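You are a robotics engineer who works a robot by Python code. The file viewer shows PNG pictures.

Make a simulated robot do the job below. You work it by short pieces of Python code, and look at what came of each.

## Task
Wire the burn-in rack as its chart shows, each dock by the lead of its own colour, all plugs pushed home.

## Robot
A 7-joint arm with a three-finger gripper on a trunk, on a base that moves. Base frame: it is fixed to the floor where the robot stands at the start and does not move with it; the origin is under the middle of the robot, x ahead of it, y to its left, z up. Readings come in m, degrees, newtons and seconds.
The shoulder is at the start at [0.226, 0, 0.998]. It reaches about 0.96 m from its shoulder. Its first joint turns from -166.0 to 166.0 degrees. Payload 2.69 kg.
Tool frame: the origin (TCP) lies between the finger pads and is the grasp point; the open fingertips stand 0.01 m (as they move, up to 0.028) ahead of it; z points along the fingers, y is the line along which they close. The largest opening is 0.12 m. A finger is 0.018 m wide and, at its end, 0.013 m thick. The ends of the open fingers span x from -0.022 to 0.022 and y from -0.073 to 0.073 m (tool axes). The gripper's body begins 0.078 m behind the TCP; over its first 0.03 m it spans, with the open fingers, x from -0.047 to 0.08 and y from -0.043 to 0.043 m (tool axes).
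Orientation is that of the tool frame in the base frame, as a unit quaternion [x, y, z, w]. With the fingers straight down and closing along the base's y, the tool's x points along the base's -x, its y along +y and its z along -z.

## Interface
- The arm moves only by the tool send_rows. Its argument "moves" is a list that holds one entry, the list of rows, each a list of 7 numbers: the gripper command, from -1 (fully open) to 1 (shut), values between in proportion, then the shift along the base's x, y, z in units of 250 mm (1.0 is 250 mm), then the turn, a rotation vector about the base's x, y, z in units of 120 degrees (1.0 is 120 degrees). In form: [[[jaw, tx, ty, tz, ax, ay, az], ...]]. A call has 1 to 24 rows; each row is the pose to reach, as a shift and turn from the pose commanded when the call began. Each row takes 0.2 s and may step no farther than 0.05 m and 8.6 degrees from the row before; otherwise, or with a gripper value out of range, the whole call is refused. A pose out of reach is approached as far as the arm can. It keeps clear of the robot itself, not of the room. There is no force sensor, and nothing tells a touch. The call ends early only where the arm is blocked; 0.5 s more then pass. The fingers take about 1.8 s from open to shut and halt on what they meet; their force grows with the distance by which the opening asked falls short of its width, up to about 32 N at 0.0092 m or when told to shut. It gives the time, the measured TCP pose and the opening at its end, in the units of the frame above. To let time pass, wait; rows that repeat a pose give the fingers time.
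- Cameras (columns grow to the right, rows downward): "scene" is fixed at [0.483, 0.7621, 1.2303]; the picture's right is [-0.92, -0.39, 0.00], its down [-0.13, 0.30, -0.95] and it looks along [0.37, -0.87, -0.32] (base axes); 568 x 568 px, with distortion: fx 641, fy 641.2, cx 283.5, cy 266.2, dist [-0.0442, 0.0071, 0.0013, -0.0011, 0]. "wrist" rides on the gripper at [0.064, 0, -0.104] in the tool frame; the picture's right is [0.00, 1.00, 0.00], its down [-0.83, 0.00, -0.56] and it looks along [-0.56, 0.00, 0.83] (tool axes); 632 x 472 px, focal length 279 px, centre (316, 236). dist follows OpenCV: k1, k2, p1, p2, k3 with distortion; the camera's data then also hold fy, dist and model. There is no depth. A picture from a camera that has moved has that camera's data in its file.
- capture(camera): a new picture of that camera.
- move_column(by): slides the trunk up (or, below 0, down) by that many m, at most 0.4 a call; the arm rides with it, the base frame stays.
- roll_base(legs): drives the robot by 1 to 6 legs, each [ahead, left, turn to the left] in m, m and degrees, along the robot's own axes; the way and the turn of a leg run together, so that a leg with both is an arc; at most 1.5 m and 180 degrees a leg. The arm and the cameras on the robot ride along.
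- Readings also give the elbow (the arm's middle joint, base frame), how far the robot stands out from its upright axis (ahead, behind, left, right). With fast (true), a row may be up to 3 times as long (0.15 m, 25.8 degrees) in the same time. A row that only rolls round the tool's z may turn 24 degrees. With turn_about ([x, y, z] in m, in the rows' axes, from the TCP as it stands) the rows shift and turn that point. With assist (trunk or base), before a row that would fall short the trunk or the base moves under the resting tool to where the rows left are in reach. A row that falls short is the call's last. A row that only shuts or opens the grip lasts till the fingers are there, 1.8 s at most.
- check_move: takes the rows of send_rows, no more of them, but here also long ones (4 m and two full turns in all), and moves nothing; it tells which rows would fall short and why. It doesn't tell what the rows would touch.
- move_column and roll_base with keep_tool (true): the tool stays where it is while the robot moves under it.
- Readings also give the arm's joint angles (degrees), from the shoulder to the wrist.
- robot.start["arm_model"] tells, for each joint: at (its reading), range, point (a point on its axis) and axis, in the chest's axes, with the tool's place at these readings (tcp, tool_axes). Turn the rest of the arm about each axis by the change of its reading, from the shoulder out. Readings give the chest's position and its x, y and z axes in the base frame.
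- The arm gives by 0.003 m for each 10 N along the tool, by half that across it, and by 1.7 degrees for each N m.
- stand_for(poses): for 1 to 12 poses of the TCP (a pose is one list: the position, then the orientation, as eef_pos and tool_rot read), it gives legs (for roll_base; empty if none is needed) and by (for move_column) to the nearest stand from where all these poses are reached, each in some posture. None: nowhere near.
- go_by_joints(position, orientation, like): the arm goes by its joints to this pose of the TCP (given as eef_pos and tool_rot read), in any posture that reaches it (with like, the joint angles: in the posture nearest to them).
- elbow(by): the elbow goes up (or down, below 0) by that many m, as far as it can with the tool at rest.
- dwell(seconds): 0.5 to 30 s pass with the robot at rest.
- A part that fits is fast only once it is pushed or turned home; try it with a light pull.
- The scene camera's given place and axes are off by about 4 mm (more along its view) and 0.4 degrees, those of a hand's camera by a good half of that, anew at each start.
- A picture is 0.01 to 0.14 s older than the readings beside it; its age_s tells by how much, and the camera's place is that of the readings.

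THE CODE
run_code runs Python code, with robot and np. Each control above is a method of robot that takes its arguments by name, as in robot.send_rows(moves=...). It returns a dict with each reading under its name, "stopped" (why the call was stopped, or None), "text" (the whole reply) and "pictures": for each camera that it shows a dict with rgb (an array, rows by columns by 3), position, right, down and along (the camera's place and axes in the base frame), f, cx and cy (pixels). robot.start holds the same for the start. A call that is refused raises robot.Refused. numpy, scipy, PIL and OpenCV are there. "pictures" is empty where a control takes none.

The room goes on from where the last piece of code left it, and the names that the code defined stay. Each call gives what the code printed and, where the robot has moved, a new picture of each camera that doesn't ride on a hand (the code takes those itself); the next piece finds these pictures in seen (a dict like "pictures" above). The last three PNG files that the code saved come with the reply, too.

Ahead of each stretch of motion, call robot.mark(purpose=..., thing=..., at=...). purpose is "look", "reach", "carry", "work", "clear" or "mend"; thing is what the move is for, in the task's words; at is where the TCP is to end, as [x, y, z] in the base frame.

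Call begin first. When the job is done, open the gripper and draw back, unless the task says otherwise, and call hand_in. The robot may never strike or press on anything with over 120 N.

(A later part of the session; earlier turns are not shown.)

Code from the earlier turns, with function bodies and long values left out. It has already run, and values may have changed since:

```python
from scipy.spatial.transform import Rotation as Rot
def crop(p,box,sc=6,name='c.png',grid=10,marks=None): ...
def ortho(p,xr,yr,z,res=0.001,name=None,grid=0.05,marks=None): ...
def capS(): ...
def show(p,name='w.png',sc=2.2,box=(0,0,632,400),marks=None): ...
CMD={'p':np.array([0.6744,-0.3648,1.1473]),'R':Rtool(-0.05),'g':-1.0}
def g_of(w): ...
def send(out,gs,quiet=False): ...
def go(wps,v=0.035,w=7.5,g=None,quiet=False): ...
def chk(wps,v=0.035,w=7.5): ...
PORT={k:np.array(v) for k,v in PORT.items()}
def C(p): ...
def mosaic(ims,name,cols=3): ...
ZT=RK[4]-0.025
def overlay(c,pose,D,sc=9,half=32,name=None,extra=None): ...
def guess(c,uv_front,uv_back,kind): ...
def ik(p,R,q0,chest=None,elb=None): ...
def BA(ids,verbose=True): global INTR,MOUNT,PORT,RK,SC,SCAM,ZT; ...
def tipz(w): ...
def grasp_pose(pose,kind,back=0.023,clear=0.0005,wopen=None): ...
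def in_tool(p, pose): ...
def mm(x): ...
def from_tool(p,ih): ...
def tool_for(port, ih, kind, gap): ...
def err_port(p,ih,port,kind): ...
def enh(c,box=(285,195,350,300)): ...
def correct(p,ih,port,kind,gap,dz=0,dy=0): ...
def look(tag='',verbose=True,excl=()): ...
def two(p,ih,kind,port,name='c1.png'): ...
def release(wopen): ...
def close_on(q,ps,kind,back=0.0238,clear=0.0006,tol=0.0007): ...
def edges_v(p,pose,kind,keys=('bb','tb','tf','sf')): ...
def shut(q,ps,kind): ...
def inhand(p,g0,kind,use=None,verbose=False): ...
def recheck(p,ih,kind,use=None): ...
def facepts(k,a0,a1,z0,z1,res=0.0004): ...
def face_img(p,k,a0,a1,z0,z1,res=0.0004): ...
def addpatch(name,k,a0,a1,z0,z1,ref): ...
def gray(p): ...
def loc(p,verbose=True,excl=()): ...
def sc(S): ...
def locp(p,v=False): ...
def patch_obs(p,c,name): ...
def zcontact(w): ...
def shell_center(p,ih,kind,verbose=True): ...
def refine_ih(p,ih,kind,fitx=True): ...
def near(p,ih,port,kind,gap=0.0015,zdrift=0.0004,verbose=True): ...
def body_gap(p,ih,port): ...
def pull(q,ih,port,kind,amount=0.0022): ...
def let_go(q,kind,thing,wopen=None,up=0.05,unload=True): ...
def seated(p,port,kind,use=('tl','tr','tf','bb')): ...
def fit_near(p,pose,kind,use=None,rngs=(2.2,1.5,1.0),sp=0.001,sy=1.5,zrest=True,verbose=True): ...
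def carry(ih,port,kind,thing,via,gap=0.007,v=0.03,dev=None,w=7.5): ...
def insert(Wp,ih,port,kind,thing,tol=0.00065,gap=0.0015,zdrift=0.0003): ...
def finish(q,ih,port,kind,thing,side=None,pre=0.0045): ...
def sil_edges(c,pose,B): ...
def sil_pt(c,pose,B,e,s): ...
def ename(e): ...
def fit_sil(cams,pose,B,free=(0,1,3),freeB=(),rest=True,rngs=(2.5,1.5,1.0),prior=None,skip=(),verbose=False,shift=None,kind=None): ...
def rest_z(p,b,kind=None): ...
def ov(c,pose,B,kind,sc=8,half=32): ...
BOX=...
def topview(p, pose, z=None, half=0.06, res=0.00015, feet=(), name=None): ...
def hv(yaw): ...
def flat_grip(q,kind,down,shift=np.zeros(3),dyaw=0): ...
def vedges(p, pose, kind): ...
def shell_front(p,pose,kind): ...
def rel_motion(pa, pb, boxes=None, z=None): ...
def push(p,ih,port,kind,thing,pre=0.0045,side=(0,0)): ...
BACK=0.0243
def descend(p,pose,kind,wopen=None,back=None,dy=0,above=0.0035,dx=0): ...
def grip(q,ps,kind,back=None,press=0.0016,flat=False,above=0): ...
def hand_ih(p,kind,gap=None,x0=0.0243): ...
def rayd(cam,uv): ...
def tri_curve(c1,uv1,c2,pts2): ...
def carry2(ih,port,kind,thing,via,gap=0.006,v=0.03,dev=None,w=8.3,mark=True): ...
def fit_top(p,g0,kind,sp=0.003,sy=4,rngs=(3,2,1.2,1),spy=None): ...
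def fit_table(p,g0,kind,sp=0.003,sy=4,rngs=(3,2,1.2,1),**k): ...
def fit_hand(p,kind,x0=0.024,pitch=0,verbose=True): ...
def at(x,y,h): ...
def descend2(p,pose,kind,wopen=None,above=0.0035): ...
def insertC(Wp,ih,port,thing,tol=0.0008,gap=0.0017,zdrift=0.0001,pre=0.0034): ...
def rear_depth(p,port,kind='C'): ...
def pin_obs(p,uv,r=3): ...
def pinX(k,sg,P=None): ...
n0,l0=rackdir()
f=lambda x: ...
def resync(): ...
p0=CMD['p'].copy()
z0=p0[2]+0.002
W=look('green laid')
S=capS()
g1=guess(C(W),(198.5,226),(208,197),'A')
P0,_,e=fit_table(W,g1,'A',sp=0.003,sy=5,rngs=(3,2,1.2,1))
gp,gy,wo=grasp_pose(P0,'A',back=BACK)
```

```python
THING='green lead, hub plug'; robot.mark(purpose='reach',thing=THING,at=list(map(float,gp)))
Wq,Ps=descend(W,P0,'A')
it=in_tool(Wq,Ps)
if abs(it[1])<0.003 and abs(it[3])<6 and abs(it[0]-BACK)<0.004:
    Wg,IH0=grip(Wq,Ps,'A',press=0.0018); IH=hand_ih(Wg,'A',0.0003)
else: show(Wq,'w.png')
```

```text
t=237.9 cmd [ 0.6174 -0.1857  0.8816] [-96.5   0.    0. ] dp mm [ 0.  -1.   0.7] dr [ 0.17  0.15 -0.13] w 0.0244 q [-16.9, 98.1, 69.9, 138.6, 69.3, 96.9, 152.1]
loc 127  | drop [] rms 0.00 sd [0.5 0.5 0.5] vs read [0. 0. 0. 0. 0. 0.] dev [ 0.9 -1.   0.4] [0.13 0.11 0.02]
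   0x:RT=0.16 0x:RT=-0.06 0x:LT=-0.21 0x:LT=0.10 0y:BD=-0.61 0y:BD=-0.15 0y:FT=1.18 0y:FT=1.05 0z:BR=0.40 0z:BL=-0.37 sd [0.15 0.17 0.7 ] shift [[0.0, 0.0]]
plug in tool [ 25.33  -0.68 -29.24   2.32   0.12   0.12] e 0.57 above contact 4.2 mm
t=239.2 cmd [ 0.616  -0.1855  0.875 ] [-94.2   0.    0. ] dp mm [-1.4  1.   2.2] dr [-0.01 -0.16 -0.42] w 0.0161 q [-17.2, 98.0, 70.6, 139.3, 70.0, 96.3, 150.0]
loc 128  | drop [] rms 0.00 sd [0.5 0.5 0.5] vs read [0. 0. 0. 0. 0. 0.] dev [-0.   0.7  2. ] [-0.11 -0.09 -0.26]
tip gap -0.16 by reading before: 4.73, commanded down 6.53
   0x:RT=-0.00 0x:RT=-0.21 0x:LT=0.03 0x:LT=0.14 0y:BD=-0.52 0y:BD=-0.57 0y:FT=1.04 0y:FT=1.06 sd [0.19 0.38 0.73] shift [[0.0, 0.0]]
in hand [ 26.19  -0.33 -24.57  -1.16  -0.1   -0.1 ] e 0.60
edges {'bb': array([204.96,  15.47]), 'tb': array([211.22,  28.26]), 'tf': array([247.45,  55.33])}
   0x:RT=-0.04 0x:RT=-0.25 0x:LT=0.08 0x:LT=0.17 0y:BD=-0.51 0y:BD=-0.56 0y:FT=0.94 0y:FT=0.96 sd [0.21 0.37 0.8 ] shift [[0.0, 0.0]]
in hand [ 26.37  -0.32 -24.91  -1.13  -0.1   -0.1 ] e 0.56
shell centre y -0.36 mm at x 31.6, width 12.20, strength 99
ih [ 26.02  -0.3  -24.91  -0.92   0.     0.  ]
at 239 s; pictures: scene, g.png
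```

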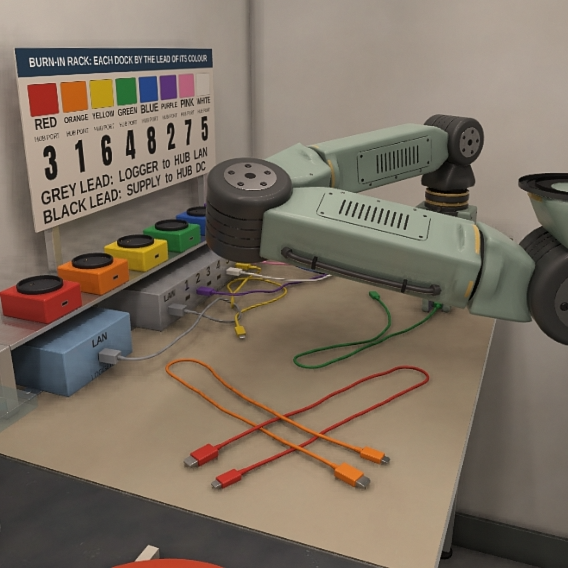

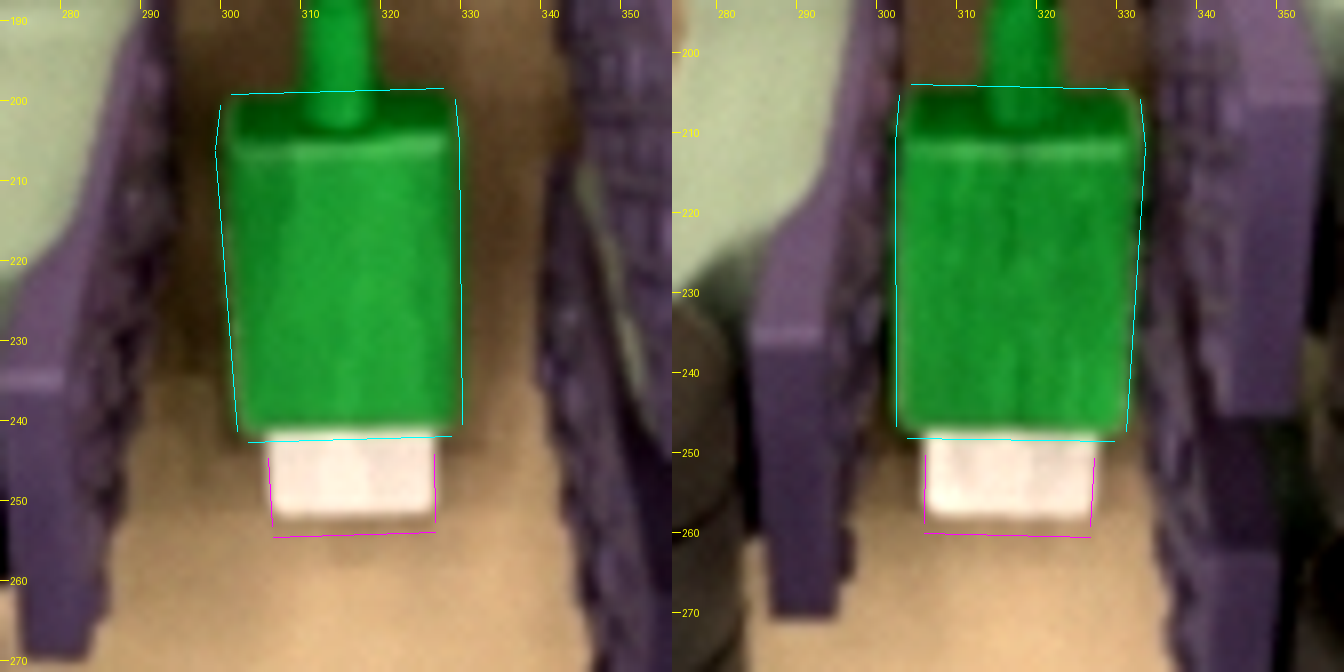

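```python
IH[0]=0.0258; IH[2]=-0.0250
Wp=carry2(IH,'4','A',THING,[([0.618,-0.182,0.895],-92),([0.66,-0.145,0.935],-68),([0.75,-0.105,0.95],-32),([0.84,-0.108,0.945],-8),([0.895,-0.12,0.935],1.4)],v=0.032)
show(Wp,'w.png'); two(Wp,IH,'A','4')
S=capS(); ortho(sc(S),(0.5,1.05),(-0.65,0.38),ZT+0.003,0.0008,'o.png')
```

```text
t=243.3 cmd [ 0.9285 -0.1225  0.8985] [1.5 0.  0. ] dp mm [0.  0.2 1. ] dr [-0.22 -0.35 -0.12] w 0.0162 q [-29.9, 104.6, 83.1, 96.3, 74.9, 94.9, 110.5]
loc 129 1 d1 d6 d7 d8 LANA | drop ['LANN'] rms 0.11 sd [0.03 0.07 0.07] vs read [-0.36 -0.44 -1.   -0.06 -0.01 -0.09] dev [-0.2  0.1  0.7] [-0.18 -0.4  -0.04]
err [-5.54 -0.05  0.57 -0.04  0.4  -0.19]
at 243 s; pictures: scene, w.png, c1.png, o.png
```

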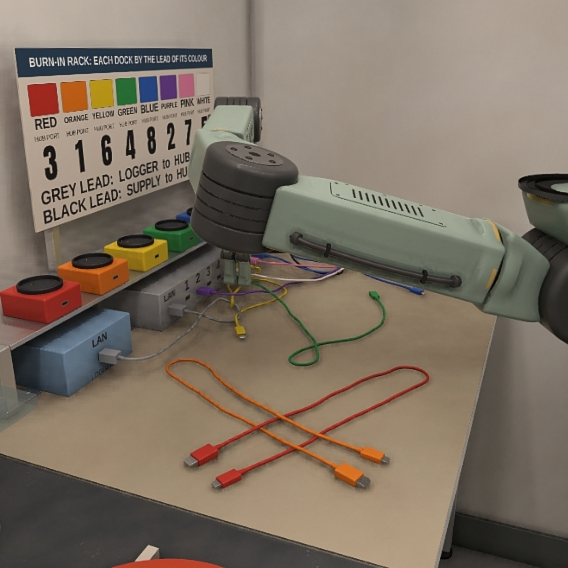

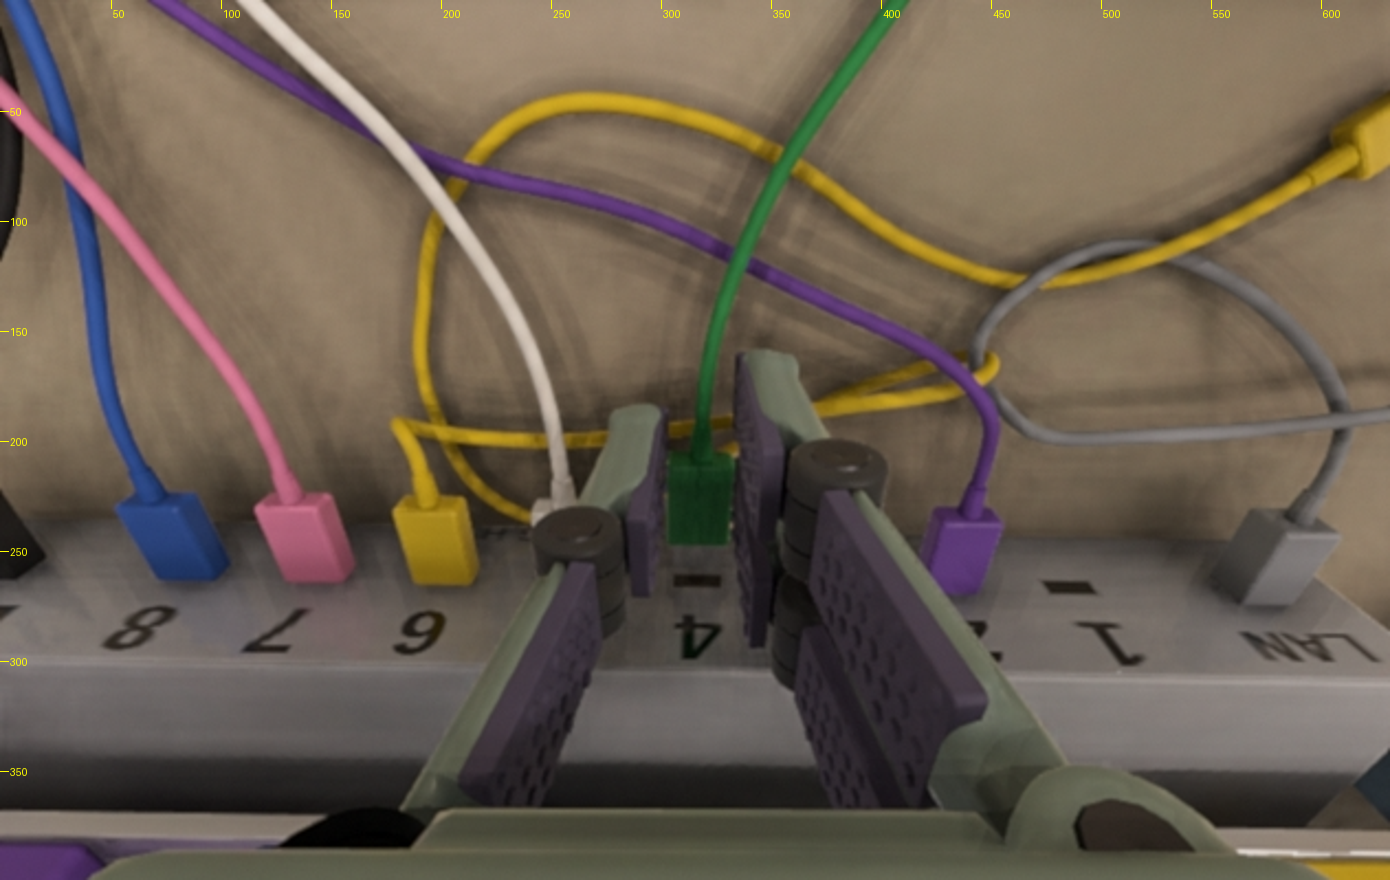

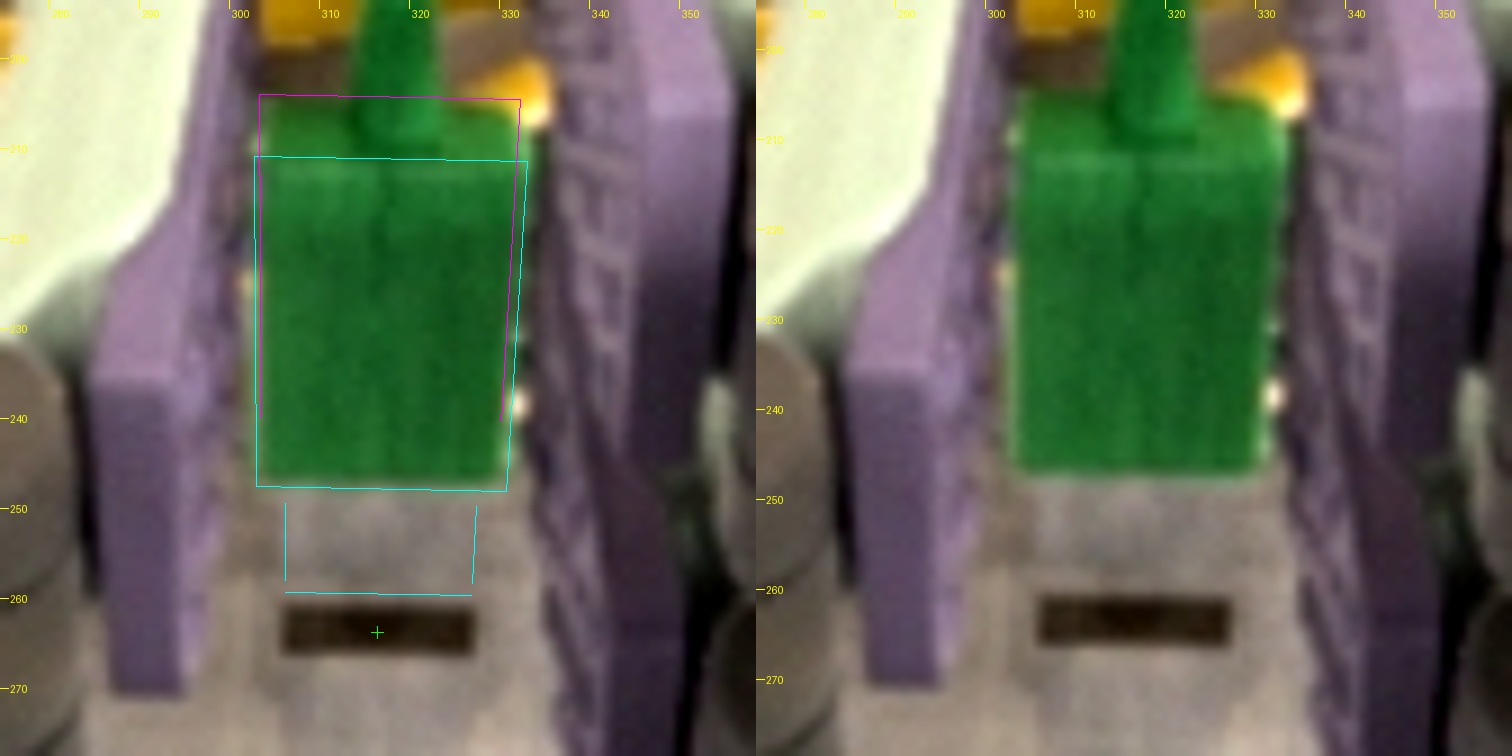

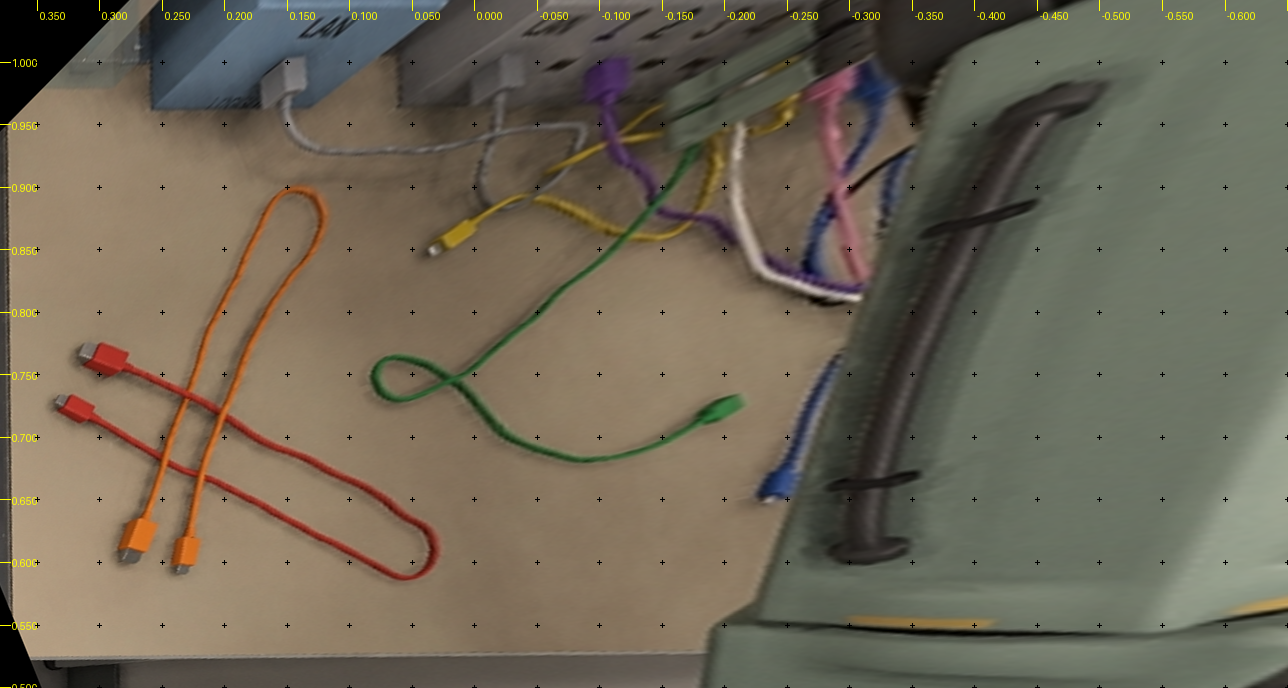

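```python
Wn,Wa,Wb=insert(Wp,IH,'4','A',THING,zdrift=-0.0001,tol=0.0009,gap=0.002)
```

```text
t=244.2 cmd [ 0.932  -0.1224  0.898 ] [1.5 0.  0. ] dp mm [-1.2 -0.8  1.8] dr [-0.22 -0.35 -0.12] w 0.0162 q [-29.7, 104.5, 83.2, 95.7, 75.0, 94.9, 111.0]
loc 130 1 d1 d6 d7 d8 LANA LANN | drop [] rms 0.08 sd [0.03 0.07 0.06] vs read [-0.43  0.47  0.01 -0.03  0.01 -0.04] dev [-1.   0.2  1.3] [-0.16 -0.39 -0.  ]
err [-2.75  0.19  0.64 -0.    0.39 -0.16]
t=246.1 cmd [ 0.9488 -0.1224  0.8974] [1.5 0.  0. ] dp mm [-4.9 -0.   0.9] dr [ 0.11  0.46 -0.12] w 0.0162 q [-28.3, 104.2, 83.9, 92.1, 75.0, 95.7, 113.3]
loc 131 1 d1 d2 d6 d7 d8 LANN | drop [] rms 0.13 sd [0.03 0.06 0.05] vs read [-0.94  0.48  0.39 -0.03  0.01 -0.08] dev [-5.5  0.1  1.5] [ 0.09  0.48 -0.09]
body gap 0.44 mm slip -0.29 err [ 9.06  0.01 -0.29 -0.09 -0.48  0.09]
t=247.0 cmd [ 0.9411 -0.1225  0.8974] [1.5 0.  0. ] dp mm [1.9 0.9 0.6] dr [-0.33 -0.69 -0.23] w 0.0162 q [-29.1, 104.3, 83.5, 93.7, 75.7, 94.8, 112.6]
loc 132 1 d1 d2 d6 d7 d8 LANN | drop [] rms 0.15 sd [0.03 0.07 0.05] vs read [-0.67 -0.12  0.16 -0.03  0.03 -0.03] dev [1.6 0.4 0.9] [-0.32 -0.65 -0.16]
after pull: body gap 0.54 mm err [ 8.96  0.03 -0.24 -0.16  0.65 -0.33]
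at 247 s; pictures: scene, c1.png
```

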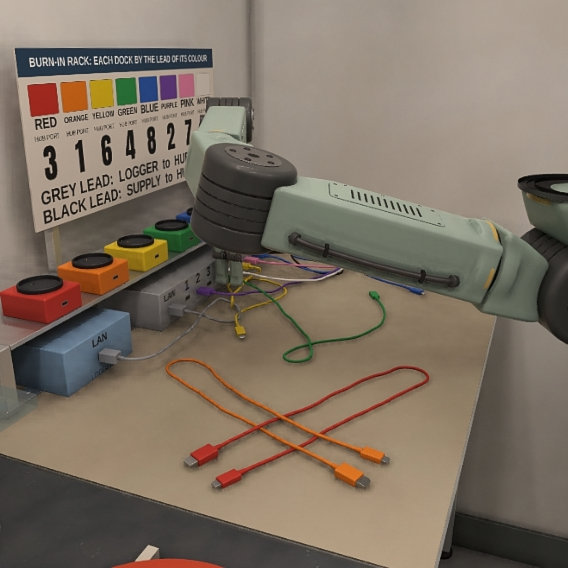

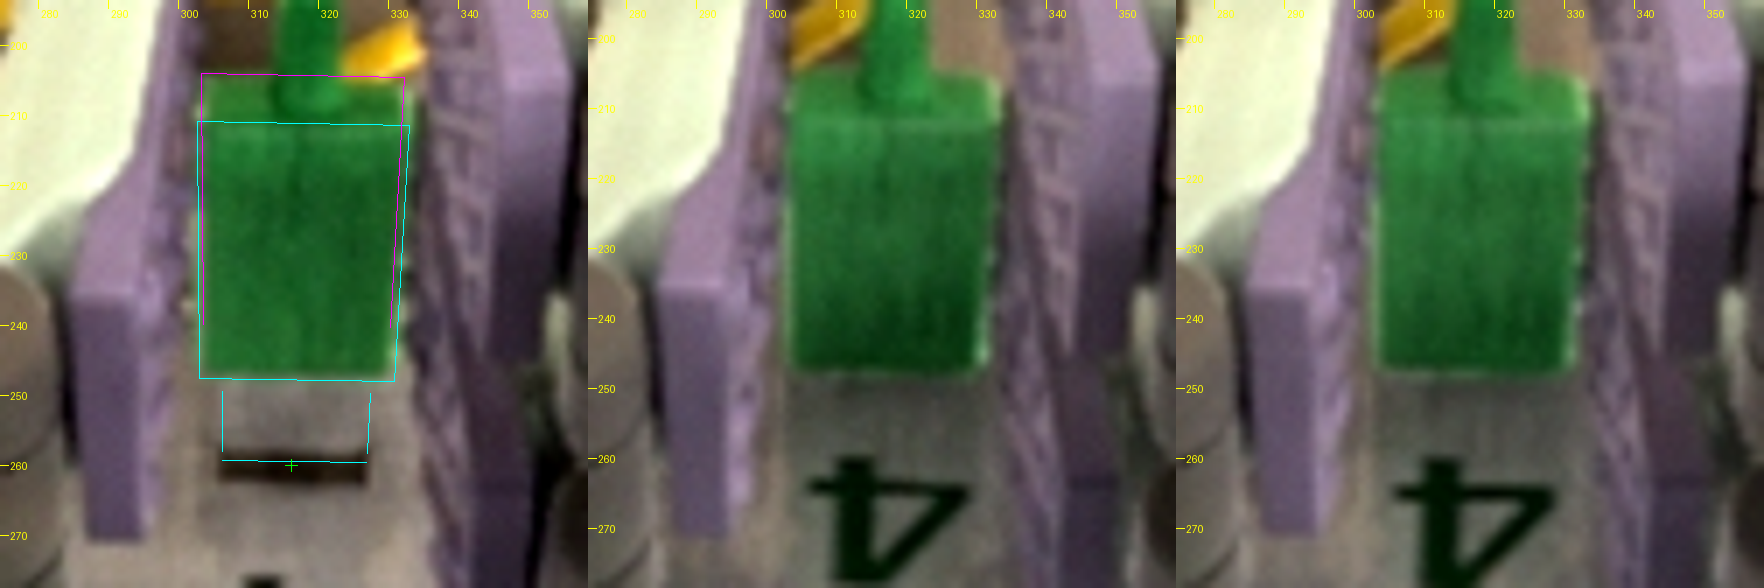

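```python
Wr=let_go(Wb,'A',THING,wopen=0.022,up=0.07); seated(Wr,'4','A')
S=capS(); c=sc(S); crop(enh(c),(170,395,400,500),6,'c1.png')
g0=guess(c,(381.5,455),(364.5,450.5),'C'); print(g0)
gp,gy,wo=grasp_pose(np.r_[g0[:3],170,0,0],'C',back=BACK); print(gp)
chk([([0.86,-0.02,0.975],30),([0.72,0.15,0.955],120),(gp+[0,0,0.05],170),(gp+[0,0,0.02],170),(gp-[0,0,0.002],170)])
```

```text
loc 133 1 yellow d1 d6 d7 d8 DCD DCC LANA DCM | drop ['LANL', 'LANN'] rms 0.11 sd [0.08 0.1  0.06] vs read [-0.32  0.58 -0.43  0.01 -0.04  0.03] dev [ 1.4 -0.1  1.4] [-0.04  0.04 -0.15]
   [(0, 'tl', 0.59), (0, 'tl', 0.09), (0, 'tr', -0.53), (0, 'tr', -0.09), (0, 'tf', -0.3), (0, 'bb', 1.14)]
4 seated gap 0.54 side -0.10 yaw -0.7 e 0.58
len 0.0176
[  0.5989   0.2333   0.8519 177.1006   0.       0.    ]
[0.6228 0.2291 0.8771]
every row is in reach
at 249 s; pictures: scene, c1.png
```

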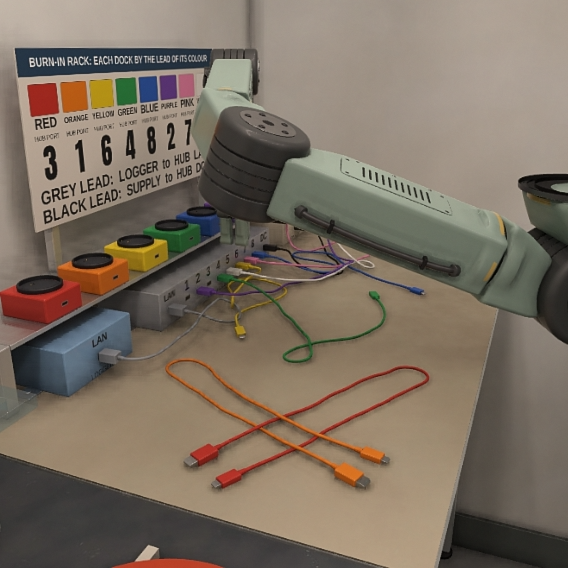

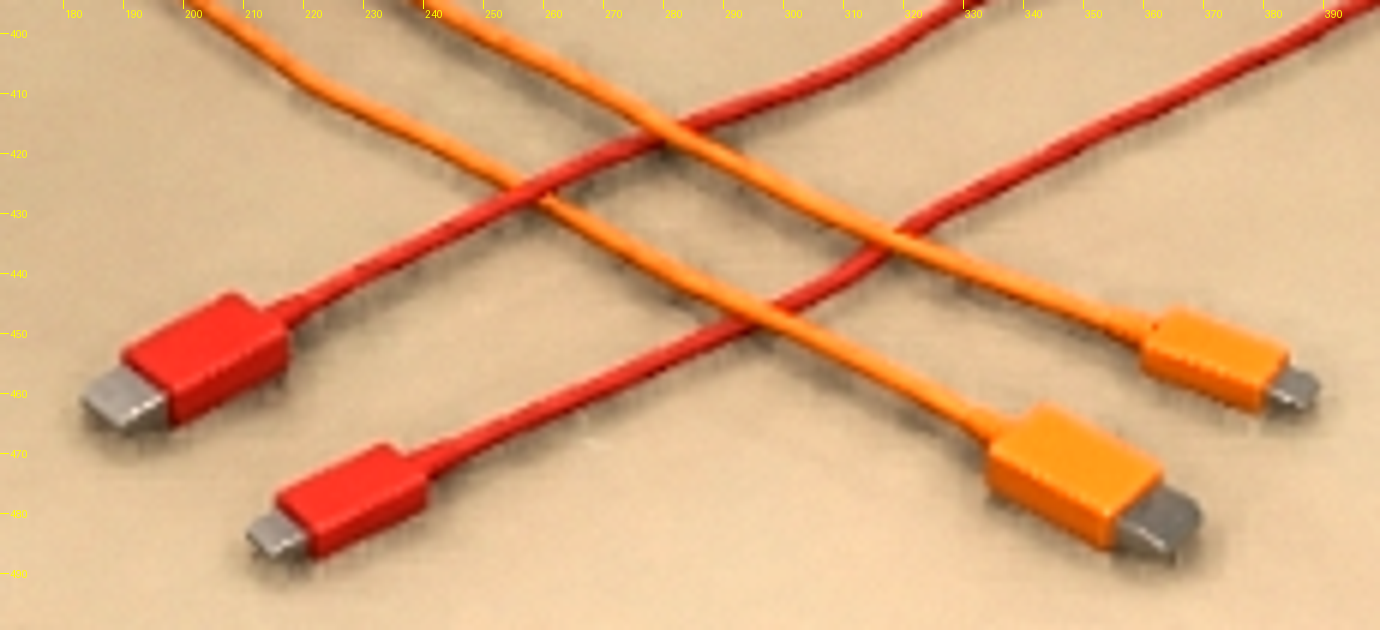

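```python
THING='orange lead, dock plug'
g0=guess(c,(381.7,454.7),(363,448.5),'C'); print(g0); gp,gy,wo=grasp_pose(g0,'C',back=BACK); gy=gy%360
robot.mark(purpose='reach',thing=THING,at=list(map(float,gp)))
go([([0.86,-0.04,0.975],28),([0.725,0.13,0.955],115),(gp+[0,0,0.05],gy)],g=g_of(0.0215),v=0.035,w=8.5)
W=look('hover orange C'); show(W,'w.png')
P0,_,e=fit_table(W,g0,'C',sp=0.006,sy=8,rngs=(6,4,2,1.2,1)); print(P0,e)
mosaic([ov(enh(C(W)),P0,BOX['C'],'C',8,42),topview(W,P0,feet=[(0,0,0.0215)],res=0.00018)],'c1.png',2)
```

```text
len 0.0201
[  0.5988   0.2328   0.8519 171.3325   0.       0.    ]
t=254.8 cmd [0.6229 0.2291 0.9271] [171.3   0.    0. ] dp mm [-1.5  0.2  0.2] dr [ 0.22 -0.13 -0.17] w 0.0219 q [-118.9, 100.6, 58.2, 142.6, 58.2, 99.6, -20.7]
loc 134  | drop [] rms 0.00 sd [0.5 0.5 0.5] vs read [0. 0. 0. 0. 0. 0.] dev [-1.5  0.4  0.3] [ 0.21 -0.13 -0.13]
   0x:RT=0.70 0x:RT=0.13 0x:LT=-0.14 0x:LT=-0.68 0y:BD=-0.57 0y:BD=-0.70 0y:FT=0.47 0y:FT=0.21 sd [0.24 0.29 1.42] shift [[0.0, 0.0]]
[  0.597    0.2347   0.8519 172.7716   0.       0.    ] 0.5083733135796888
at 255 s; pictures: scene, w.png, c1.png
```

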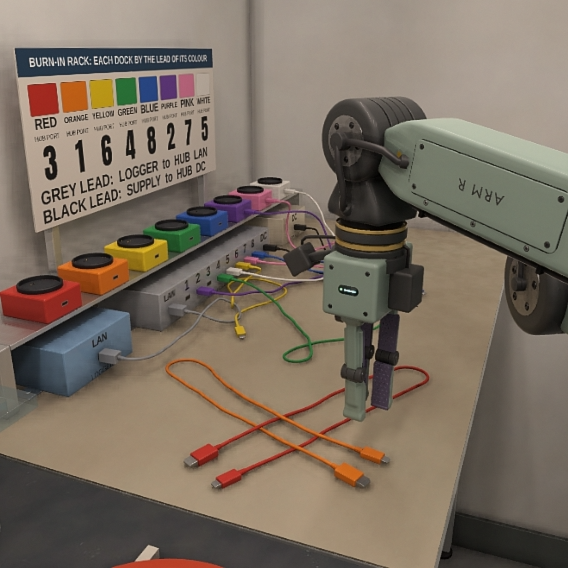

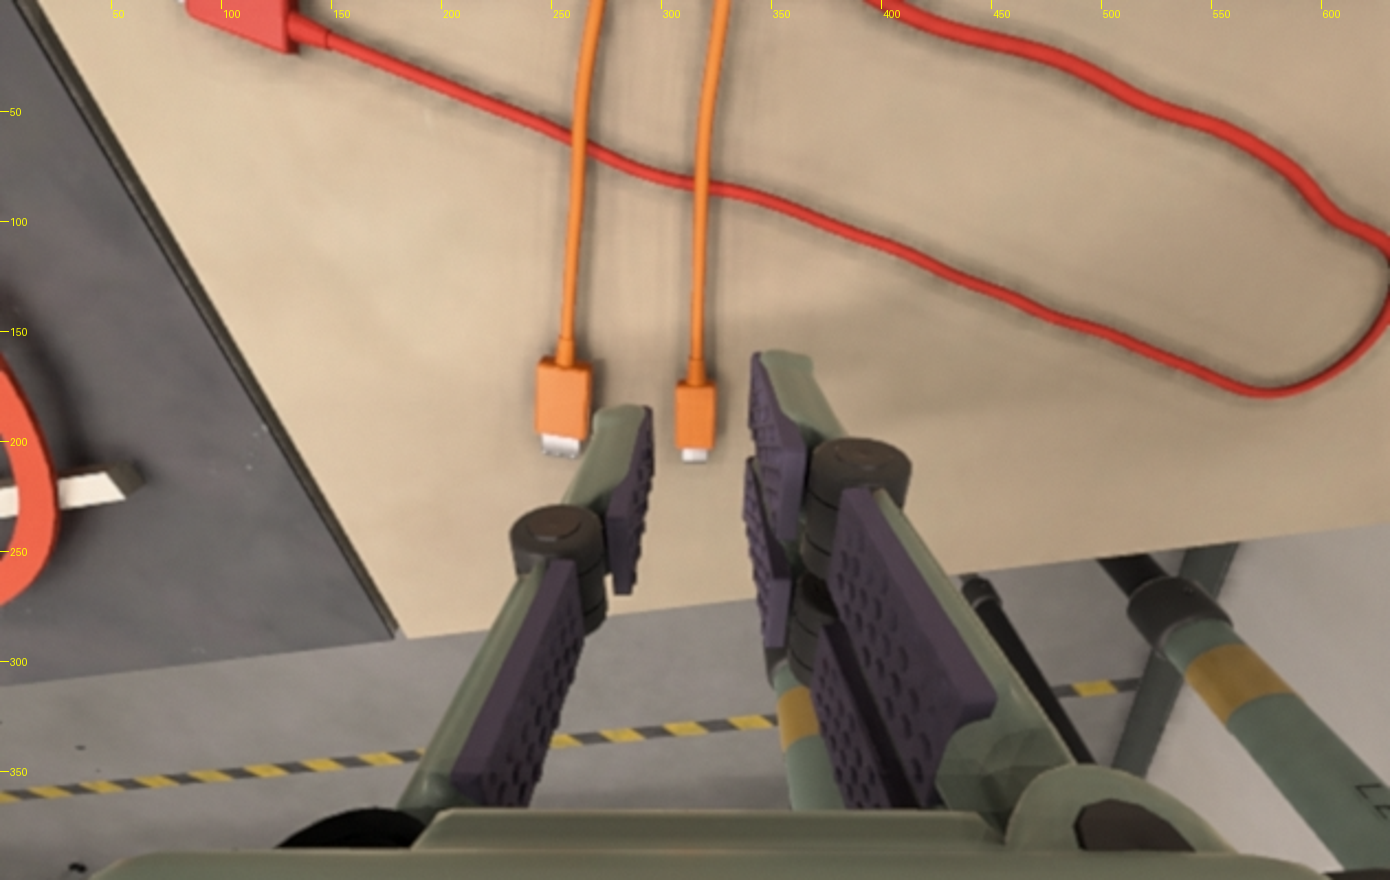

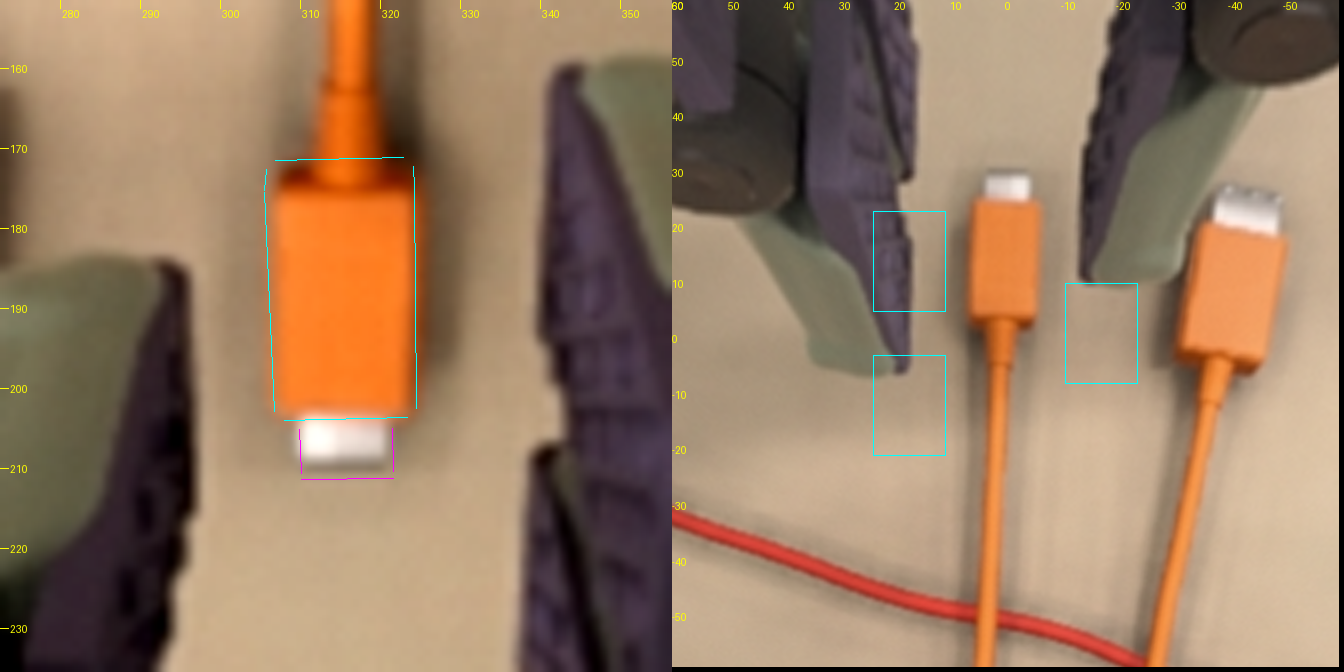

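```python
P0[3]=170.7
Wq,Ps=descend(W,P0,'C')
it=in_tool(Wq,Ps)
if abs(it[1])<0.003 and abs(it[3])<6 and abs(it[0]-BACK)<0.004:
    if abs(it[3])<3.5: Ps[3]-=it[3]
    Wg,IH0=grip(Wq,Ps,'C',flat=True); IH=hand_ih(Wg,'C',0.0003)
else: show(Wq,'w.png')
```

```text
t=255.8 cmd [0.6225 0.2303 0.8808] [170.7   0.    0. ] dp mm [-0.6 -0.3  1.3] dr [-0.1   0.24 -0.1 ] w 0.0219 q [-119.3, 97.5, 65.9, 146.1, 65.6, 96.8, -20.7]
loc 135  | drop [] rms 0.00 sd [0.5 0.5 0.5] vs read [0. 0. 0. 0. 0. 0.] dev [-0.1 -0.1  1. ] [-0.07  0.23  0.12]
   0x:RT=0.09 0x:RT=0.28 0x:LT=-0.13 0x:LT=-0.28 0y:BD=-0.79 0y:BD=-0.44 0y:FT=0.45 0y:FT=0.35 0z:BR=0.91 0z:BL=-0.33 sd [0.25 0.27 1.06] shift [[0.0, 0.0]]
plug in tool [ 24.29  -0.36 -29.95  -1.9   -0.22  -0.12] e 0.48 above contact 4.2 mm
t=257.6 cmd [0.6225 0.2303 0.8736] [170.7   0.    0. ] dp mm [-2.   0.3  3.1] dr [ 0.1  -0.12  0.01] w 0.0126 q [-119.5, 97.1, 66.7, 146.6, 66.5, 96.5, -20.7]
loc 136  | drop [] rms 0.00 sd [0.5 0.5 0.5] vs read [0. 0. 0. 0. 0. 0.] dev [-1.5 -0.5  3.1] [ 0.07 -0.07  0.15]
tip gap -0.25 by reading before: 4.84, commanded down 6.44
   0x:RT=-0.04 0x:LT=0.02 0x:LT=0.03 0y:BD=-0.50 0y:BD=-0.32 0y:FT=0.44 0y:FT=0.50 sd [0.22 0.17 0.74] shift [[0.0, 0.0]]
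in hand [ 23.66  -0.11 -24.75  -0.25   0.06   0.08] e 0.34
edges {'bb': array([204.34,  24.  ]), 'tb': array([211.08,  27.21]), 'tf': array([243.34,  98.31])}
   0x:RT=-0.10 0x:LT=0.07 0x:LT=0.03 0y:BD=-0.43 0y:BD=-0.28 0y:FT=0.35 0y:FT=0.39 sd [0.18 0.17 0.76] shift [[0.0, 0.0]]
in hand [ 23.98  -0.07 -25.3   -0.13   0.06   0.08] e 0.28
shell centre y -0.04 mm at x 27.6, width 7.90, strength 139
ih [ 23.63  -0.05 -25.3   -0.17   0.     0.  ]
at 258 s; pictures: scene, g.png
```

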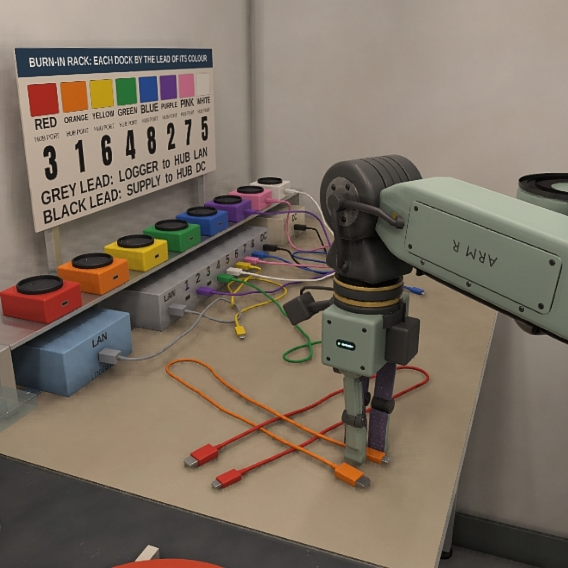

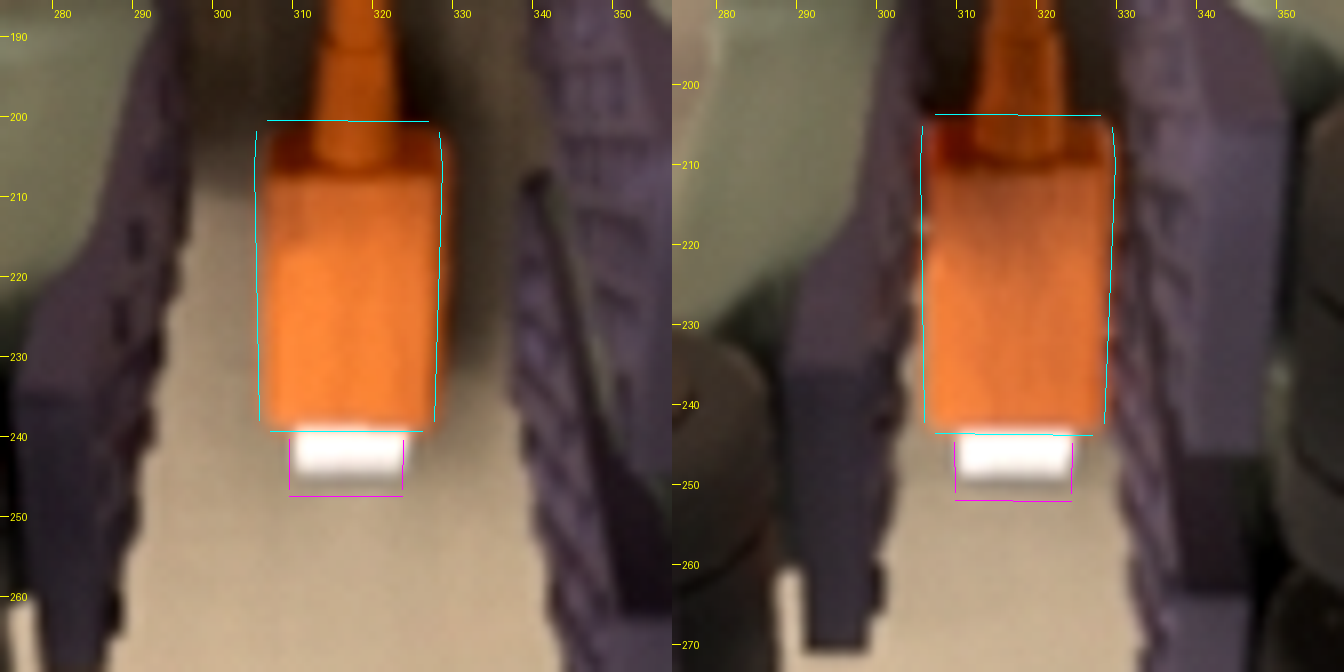

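```python
IH=np.array([0.0237,-0.0001,-0.02535,-0.4,0,0])
Wp=carry(IH,'orange','C',THING,[([0.625,0.23,0.897],168),([0.67,0.225,0.955],135),([0.76,0.205,0.995],80),([0.85,0.16,0.995],30),([0.915,0.116,0.978],3)],w=8.5,gap=0.006)
show(Wp,'w.png'); two(Wp,IH,'C','orange')
S=capS(); ortho(sc(S),(0.5,1.05),(-0.65,0.38),ZT+0.003,0.0008,'o.png')
```

```text
t=263.9 cmd [0.961  0.111  0.9703] [1. 0. 0.] dp mm [ 0.7 -0.2  1.2] dr [ 0.11  0.   -0.29] w 0.0126 q [-53.2, 106.3, 75.4, 89.2, 73.4, 104.4, 138.8]
loc 137 1 3 red orange yellow d1 logL logA logN LANL LANA LANN por-1 por+1 pye-1 pye+1 | drop [] rms 0.16 sd [0.06 0.04 0.04] vs read [ 0.29 -0.04  0.4   0.03 -0.03  0.09] dev [ 1.  -0.5  1. ] [ 0.17 -0.09  0.  ]
err [-4.48 -0.46  0.21  0.    0.09  0.16]
at 264 s; pictures: scene, w.png, c1.png, o.png
```

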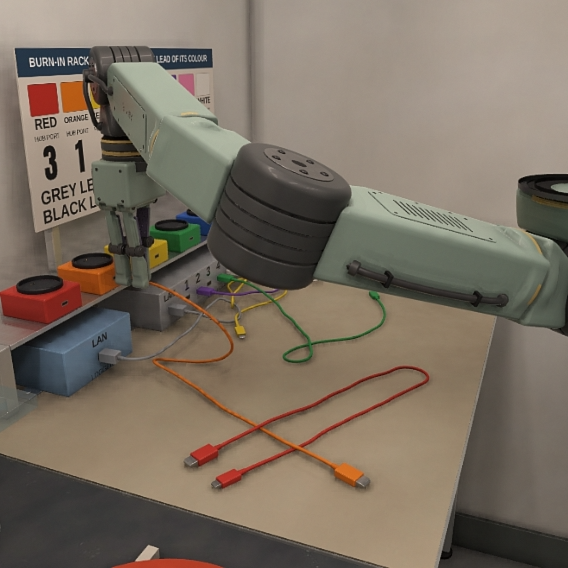

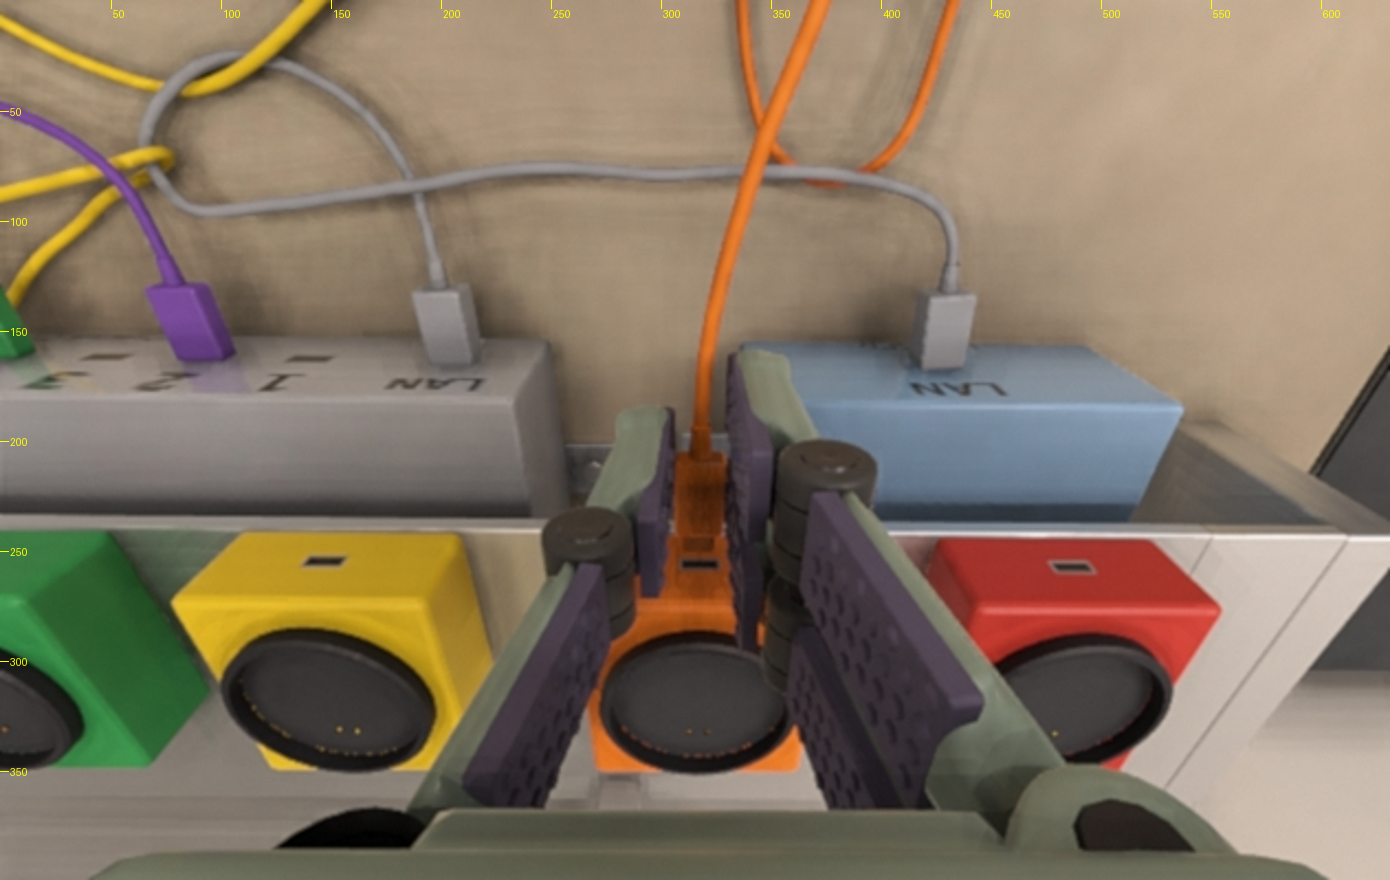

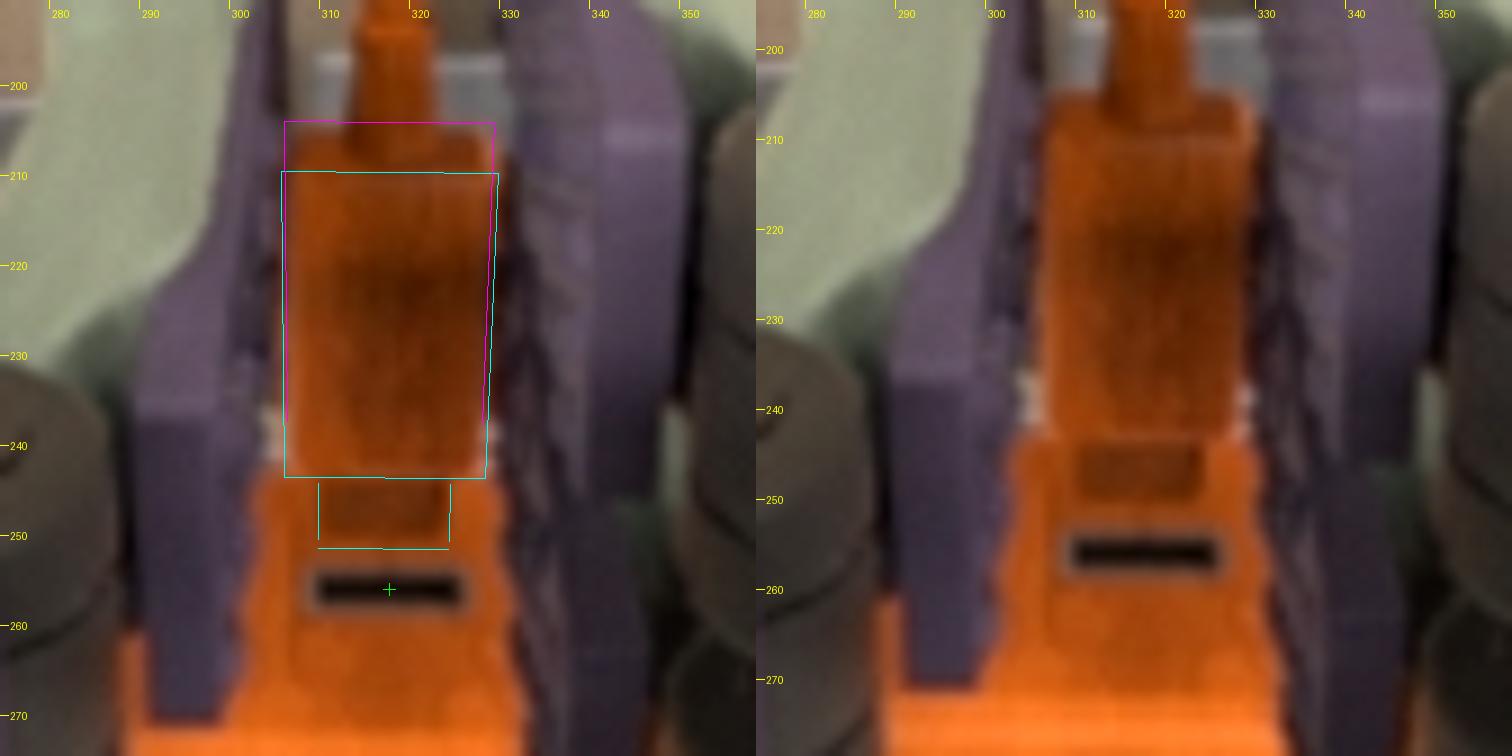

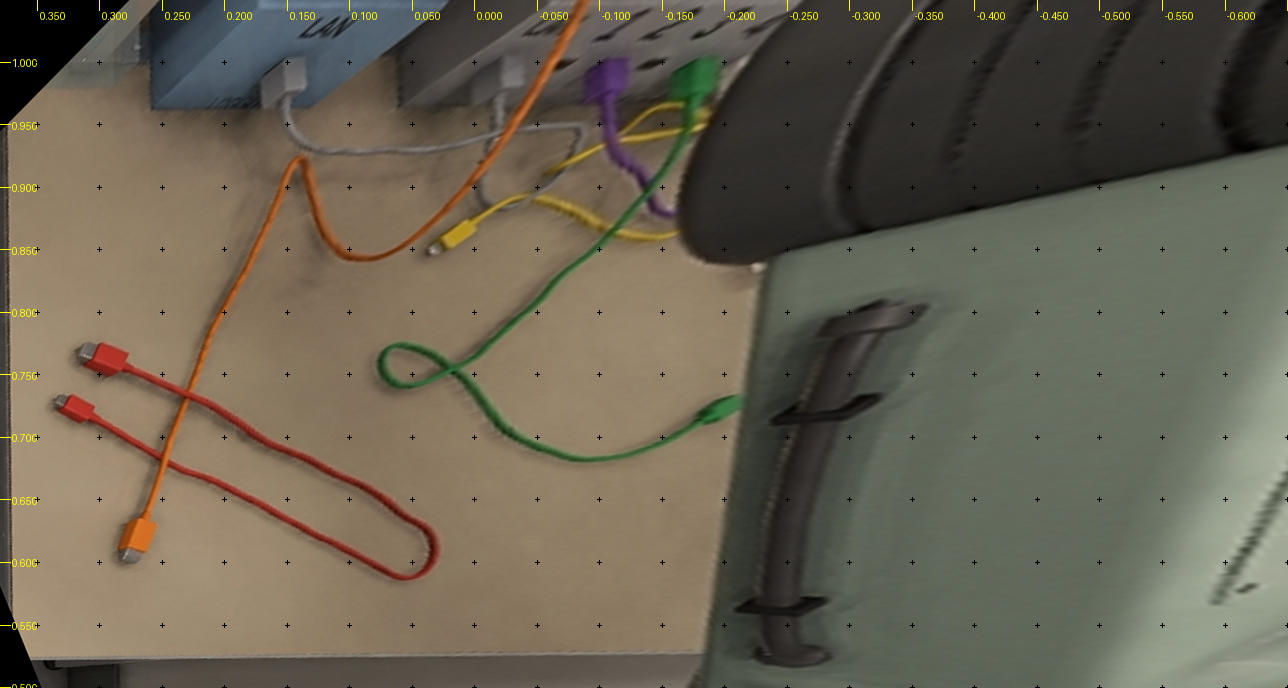

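```python
Wn,Wa,Wb=insertC(Wp,IH,'orange',THING,gap=0.0013,zdrift=0.0,pre=0.0036)
for p in (Wa,Wb):
    if p is not None: print('tcp to port',round(-(p['tp']-PORT['orange'])@n0*1000,2))
```

```text
t=264.9 cmd [0.9642 0.1115 0.97  ] [1. 0. 0.] dp mm [-0.3  0.4  0.7] dr [ 0.11  0.   -0.17] w 0.0126 q [-53.1, 106.3, 75.5, 88.9, 73.6, 104.3, 139.0]
loc 138 1 3 red yellow d1 logL logN LANL LANA LANN por-1 por+1 pye-1 pye+1 | drop ['logA'] rms 0.15 sd [0.05 0.05 0.05] vs read [ 0.16 -0.69  0.01 -0.06 -0.13  0.  ] dev [-0.5  0.1  0.6] [ 0.1  -0.14  0.02]
err [-2.79  0.65 -0.32  0.02  0.14  0.1 ]
t=266.6 cmd [0.9774 0.1111 0.9703] [1. 0. 0.] dp mm [-4.4  0.9  1.8] dr [ 0.11  0.57 -0.17] w 0.0126 q [-51.3, 106.4, 76.2, 85.9, 73.9, 104.9, 140.4]
loc 139 1 3 red yellow d1 logL logA logN LANL LANA LANN pre-1 por-1 por+1 pye-1 pye+1 | drop [] rms 0.15 sd [0.05 0.05 0.04] vs read [-0.76 -0.6  -0.36  0.07 -0.03 -0.02] dev [-4.2 -0.1  1.6] [ 0.21  0.46 -0.03]
body gap 0.36 mm slip -0.35 err [ 6.44 -0.08  0.56 -0.03 -0.46  0.22]
t=267.5 cmd [0.971  0.111  0.9703] [1. 0. 0.] dp mm [ 1.3 -0.8  0.4] dr [ 0.24 -0.69 -0.06] w 0.0126 q [-52.1, 106.3, 75.8, 87.4, 74.4, 104.0, 139.7]
loc 140 1 3 red yellow d1 logL logA logN LANN pre-1 pre+1 por-1 por+1 pye+1 | drop ['LANL'] rms 0.12 sd [0.05 0.05 0.04] vs read [ 0.2  -0.5   1.   -0.09 -0.05  0.02] dev [ 1.6 -0.1  1. ] [ 0.15 -0.76  0.1 ]
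after pull: body gap 0.38 mm err [ 6.42 -0.04  0.61  0.1   0.77  0.14]
tcp to port 23.86
tcp to port 24.41
at 268 s; pictures: scene, c2.png, c1.png
```

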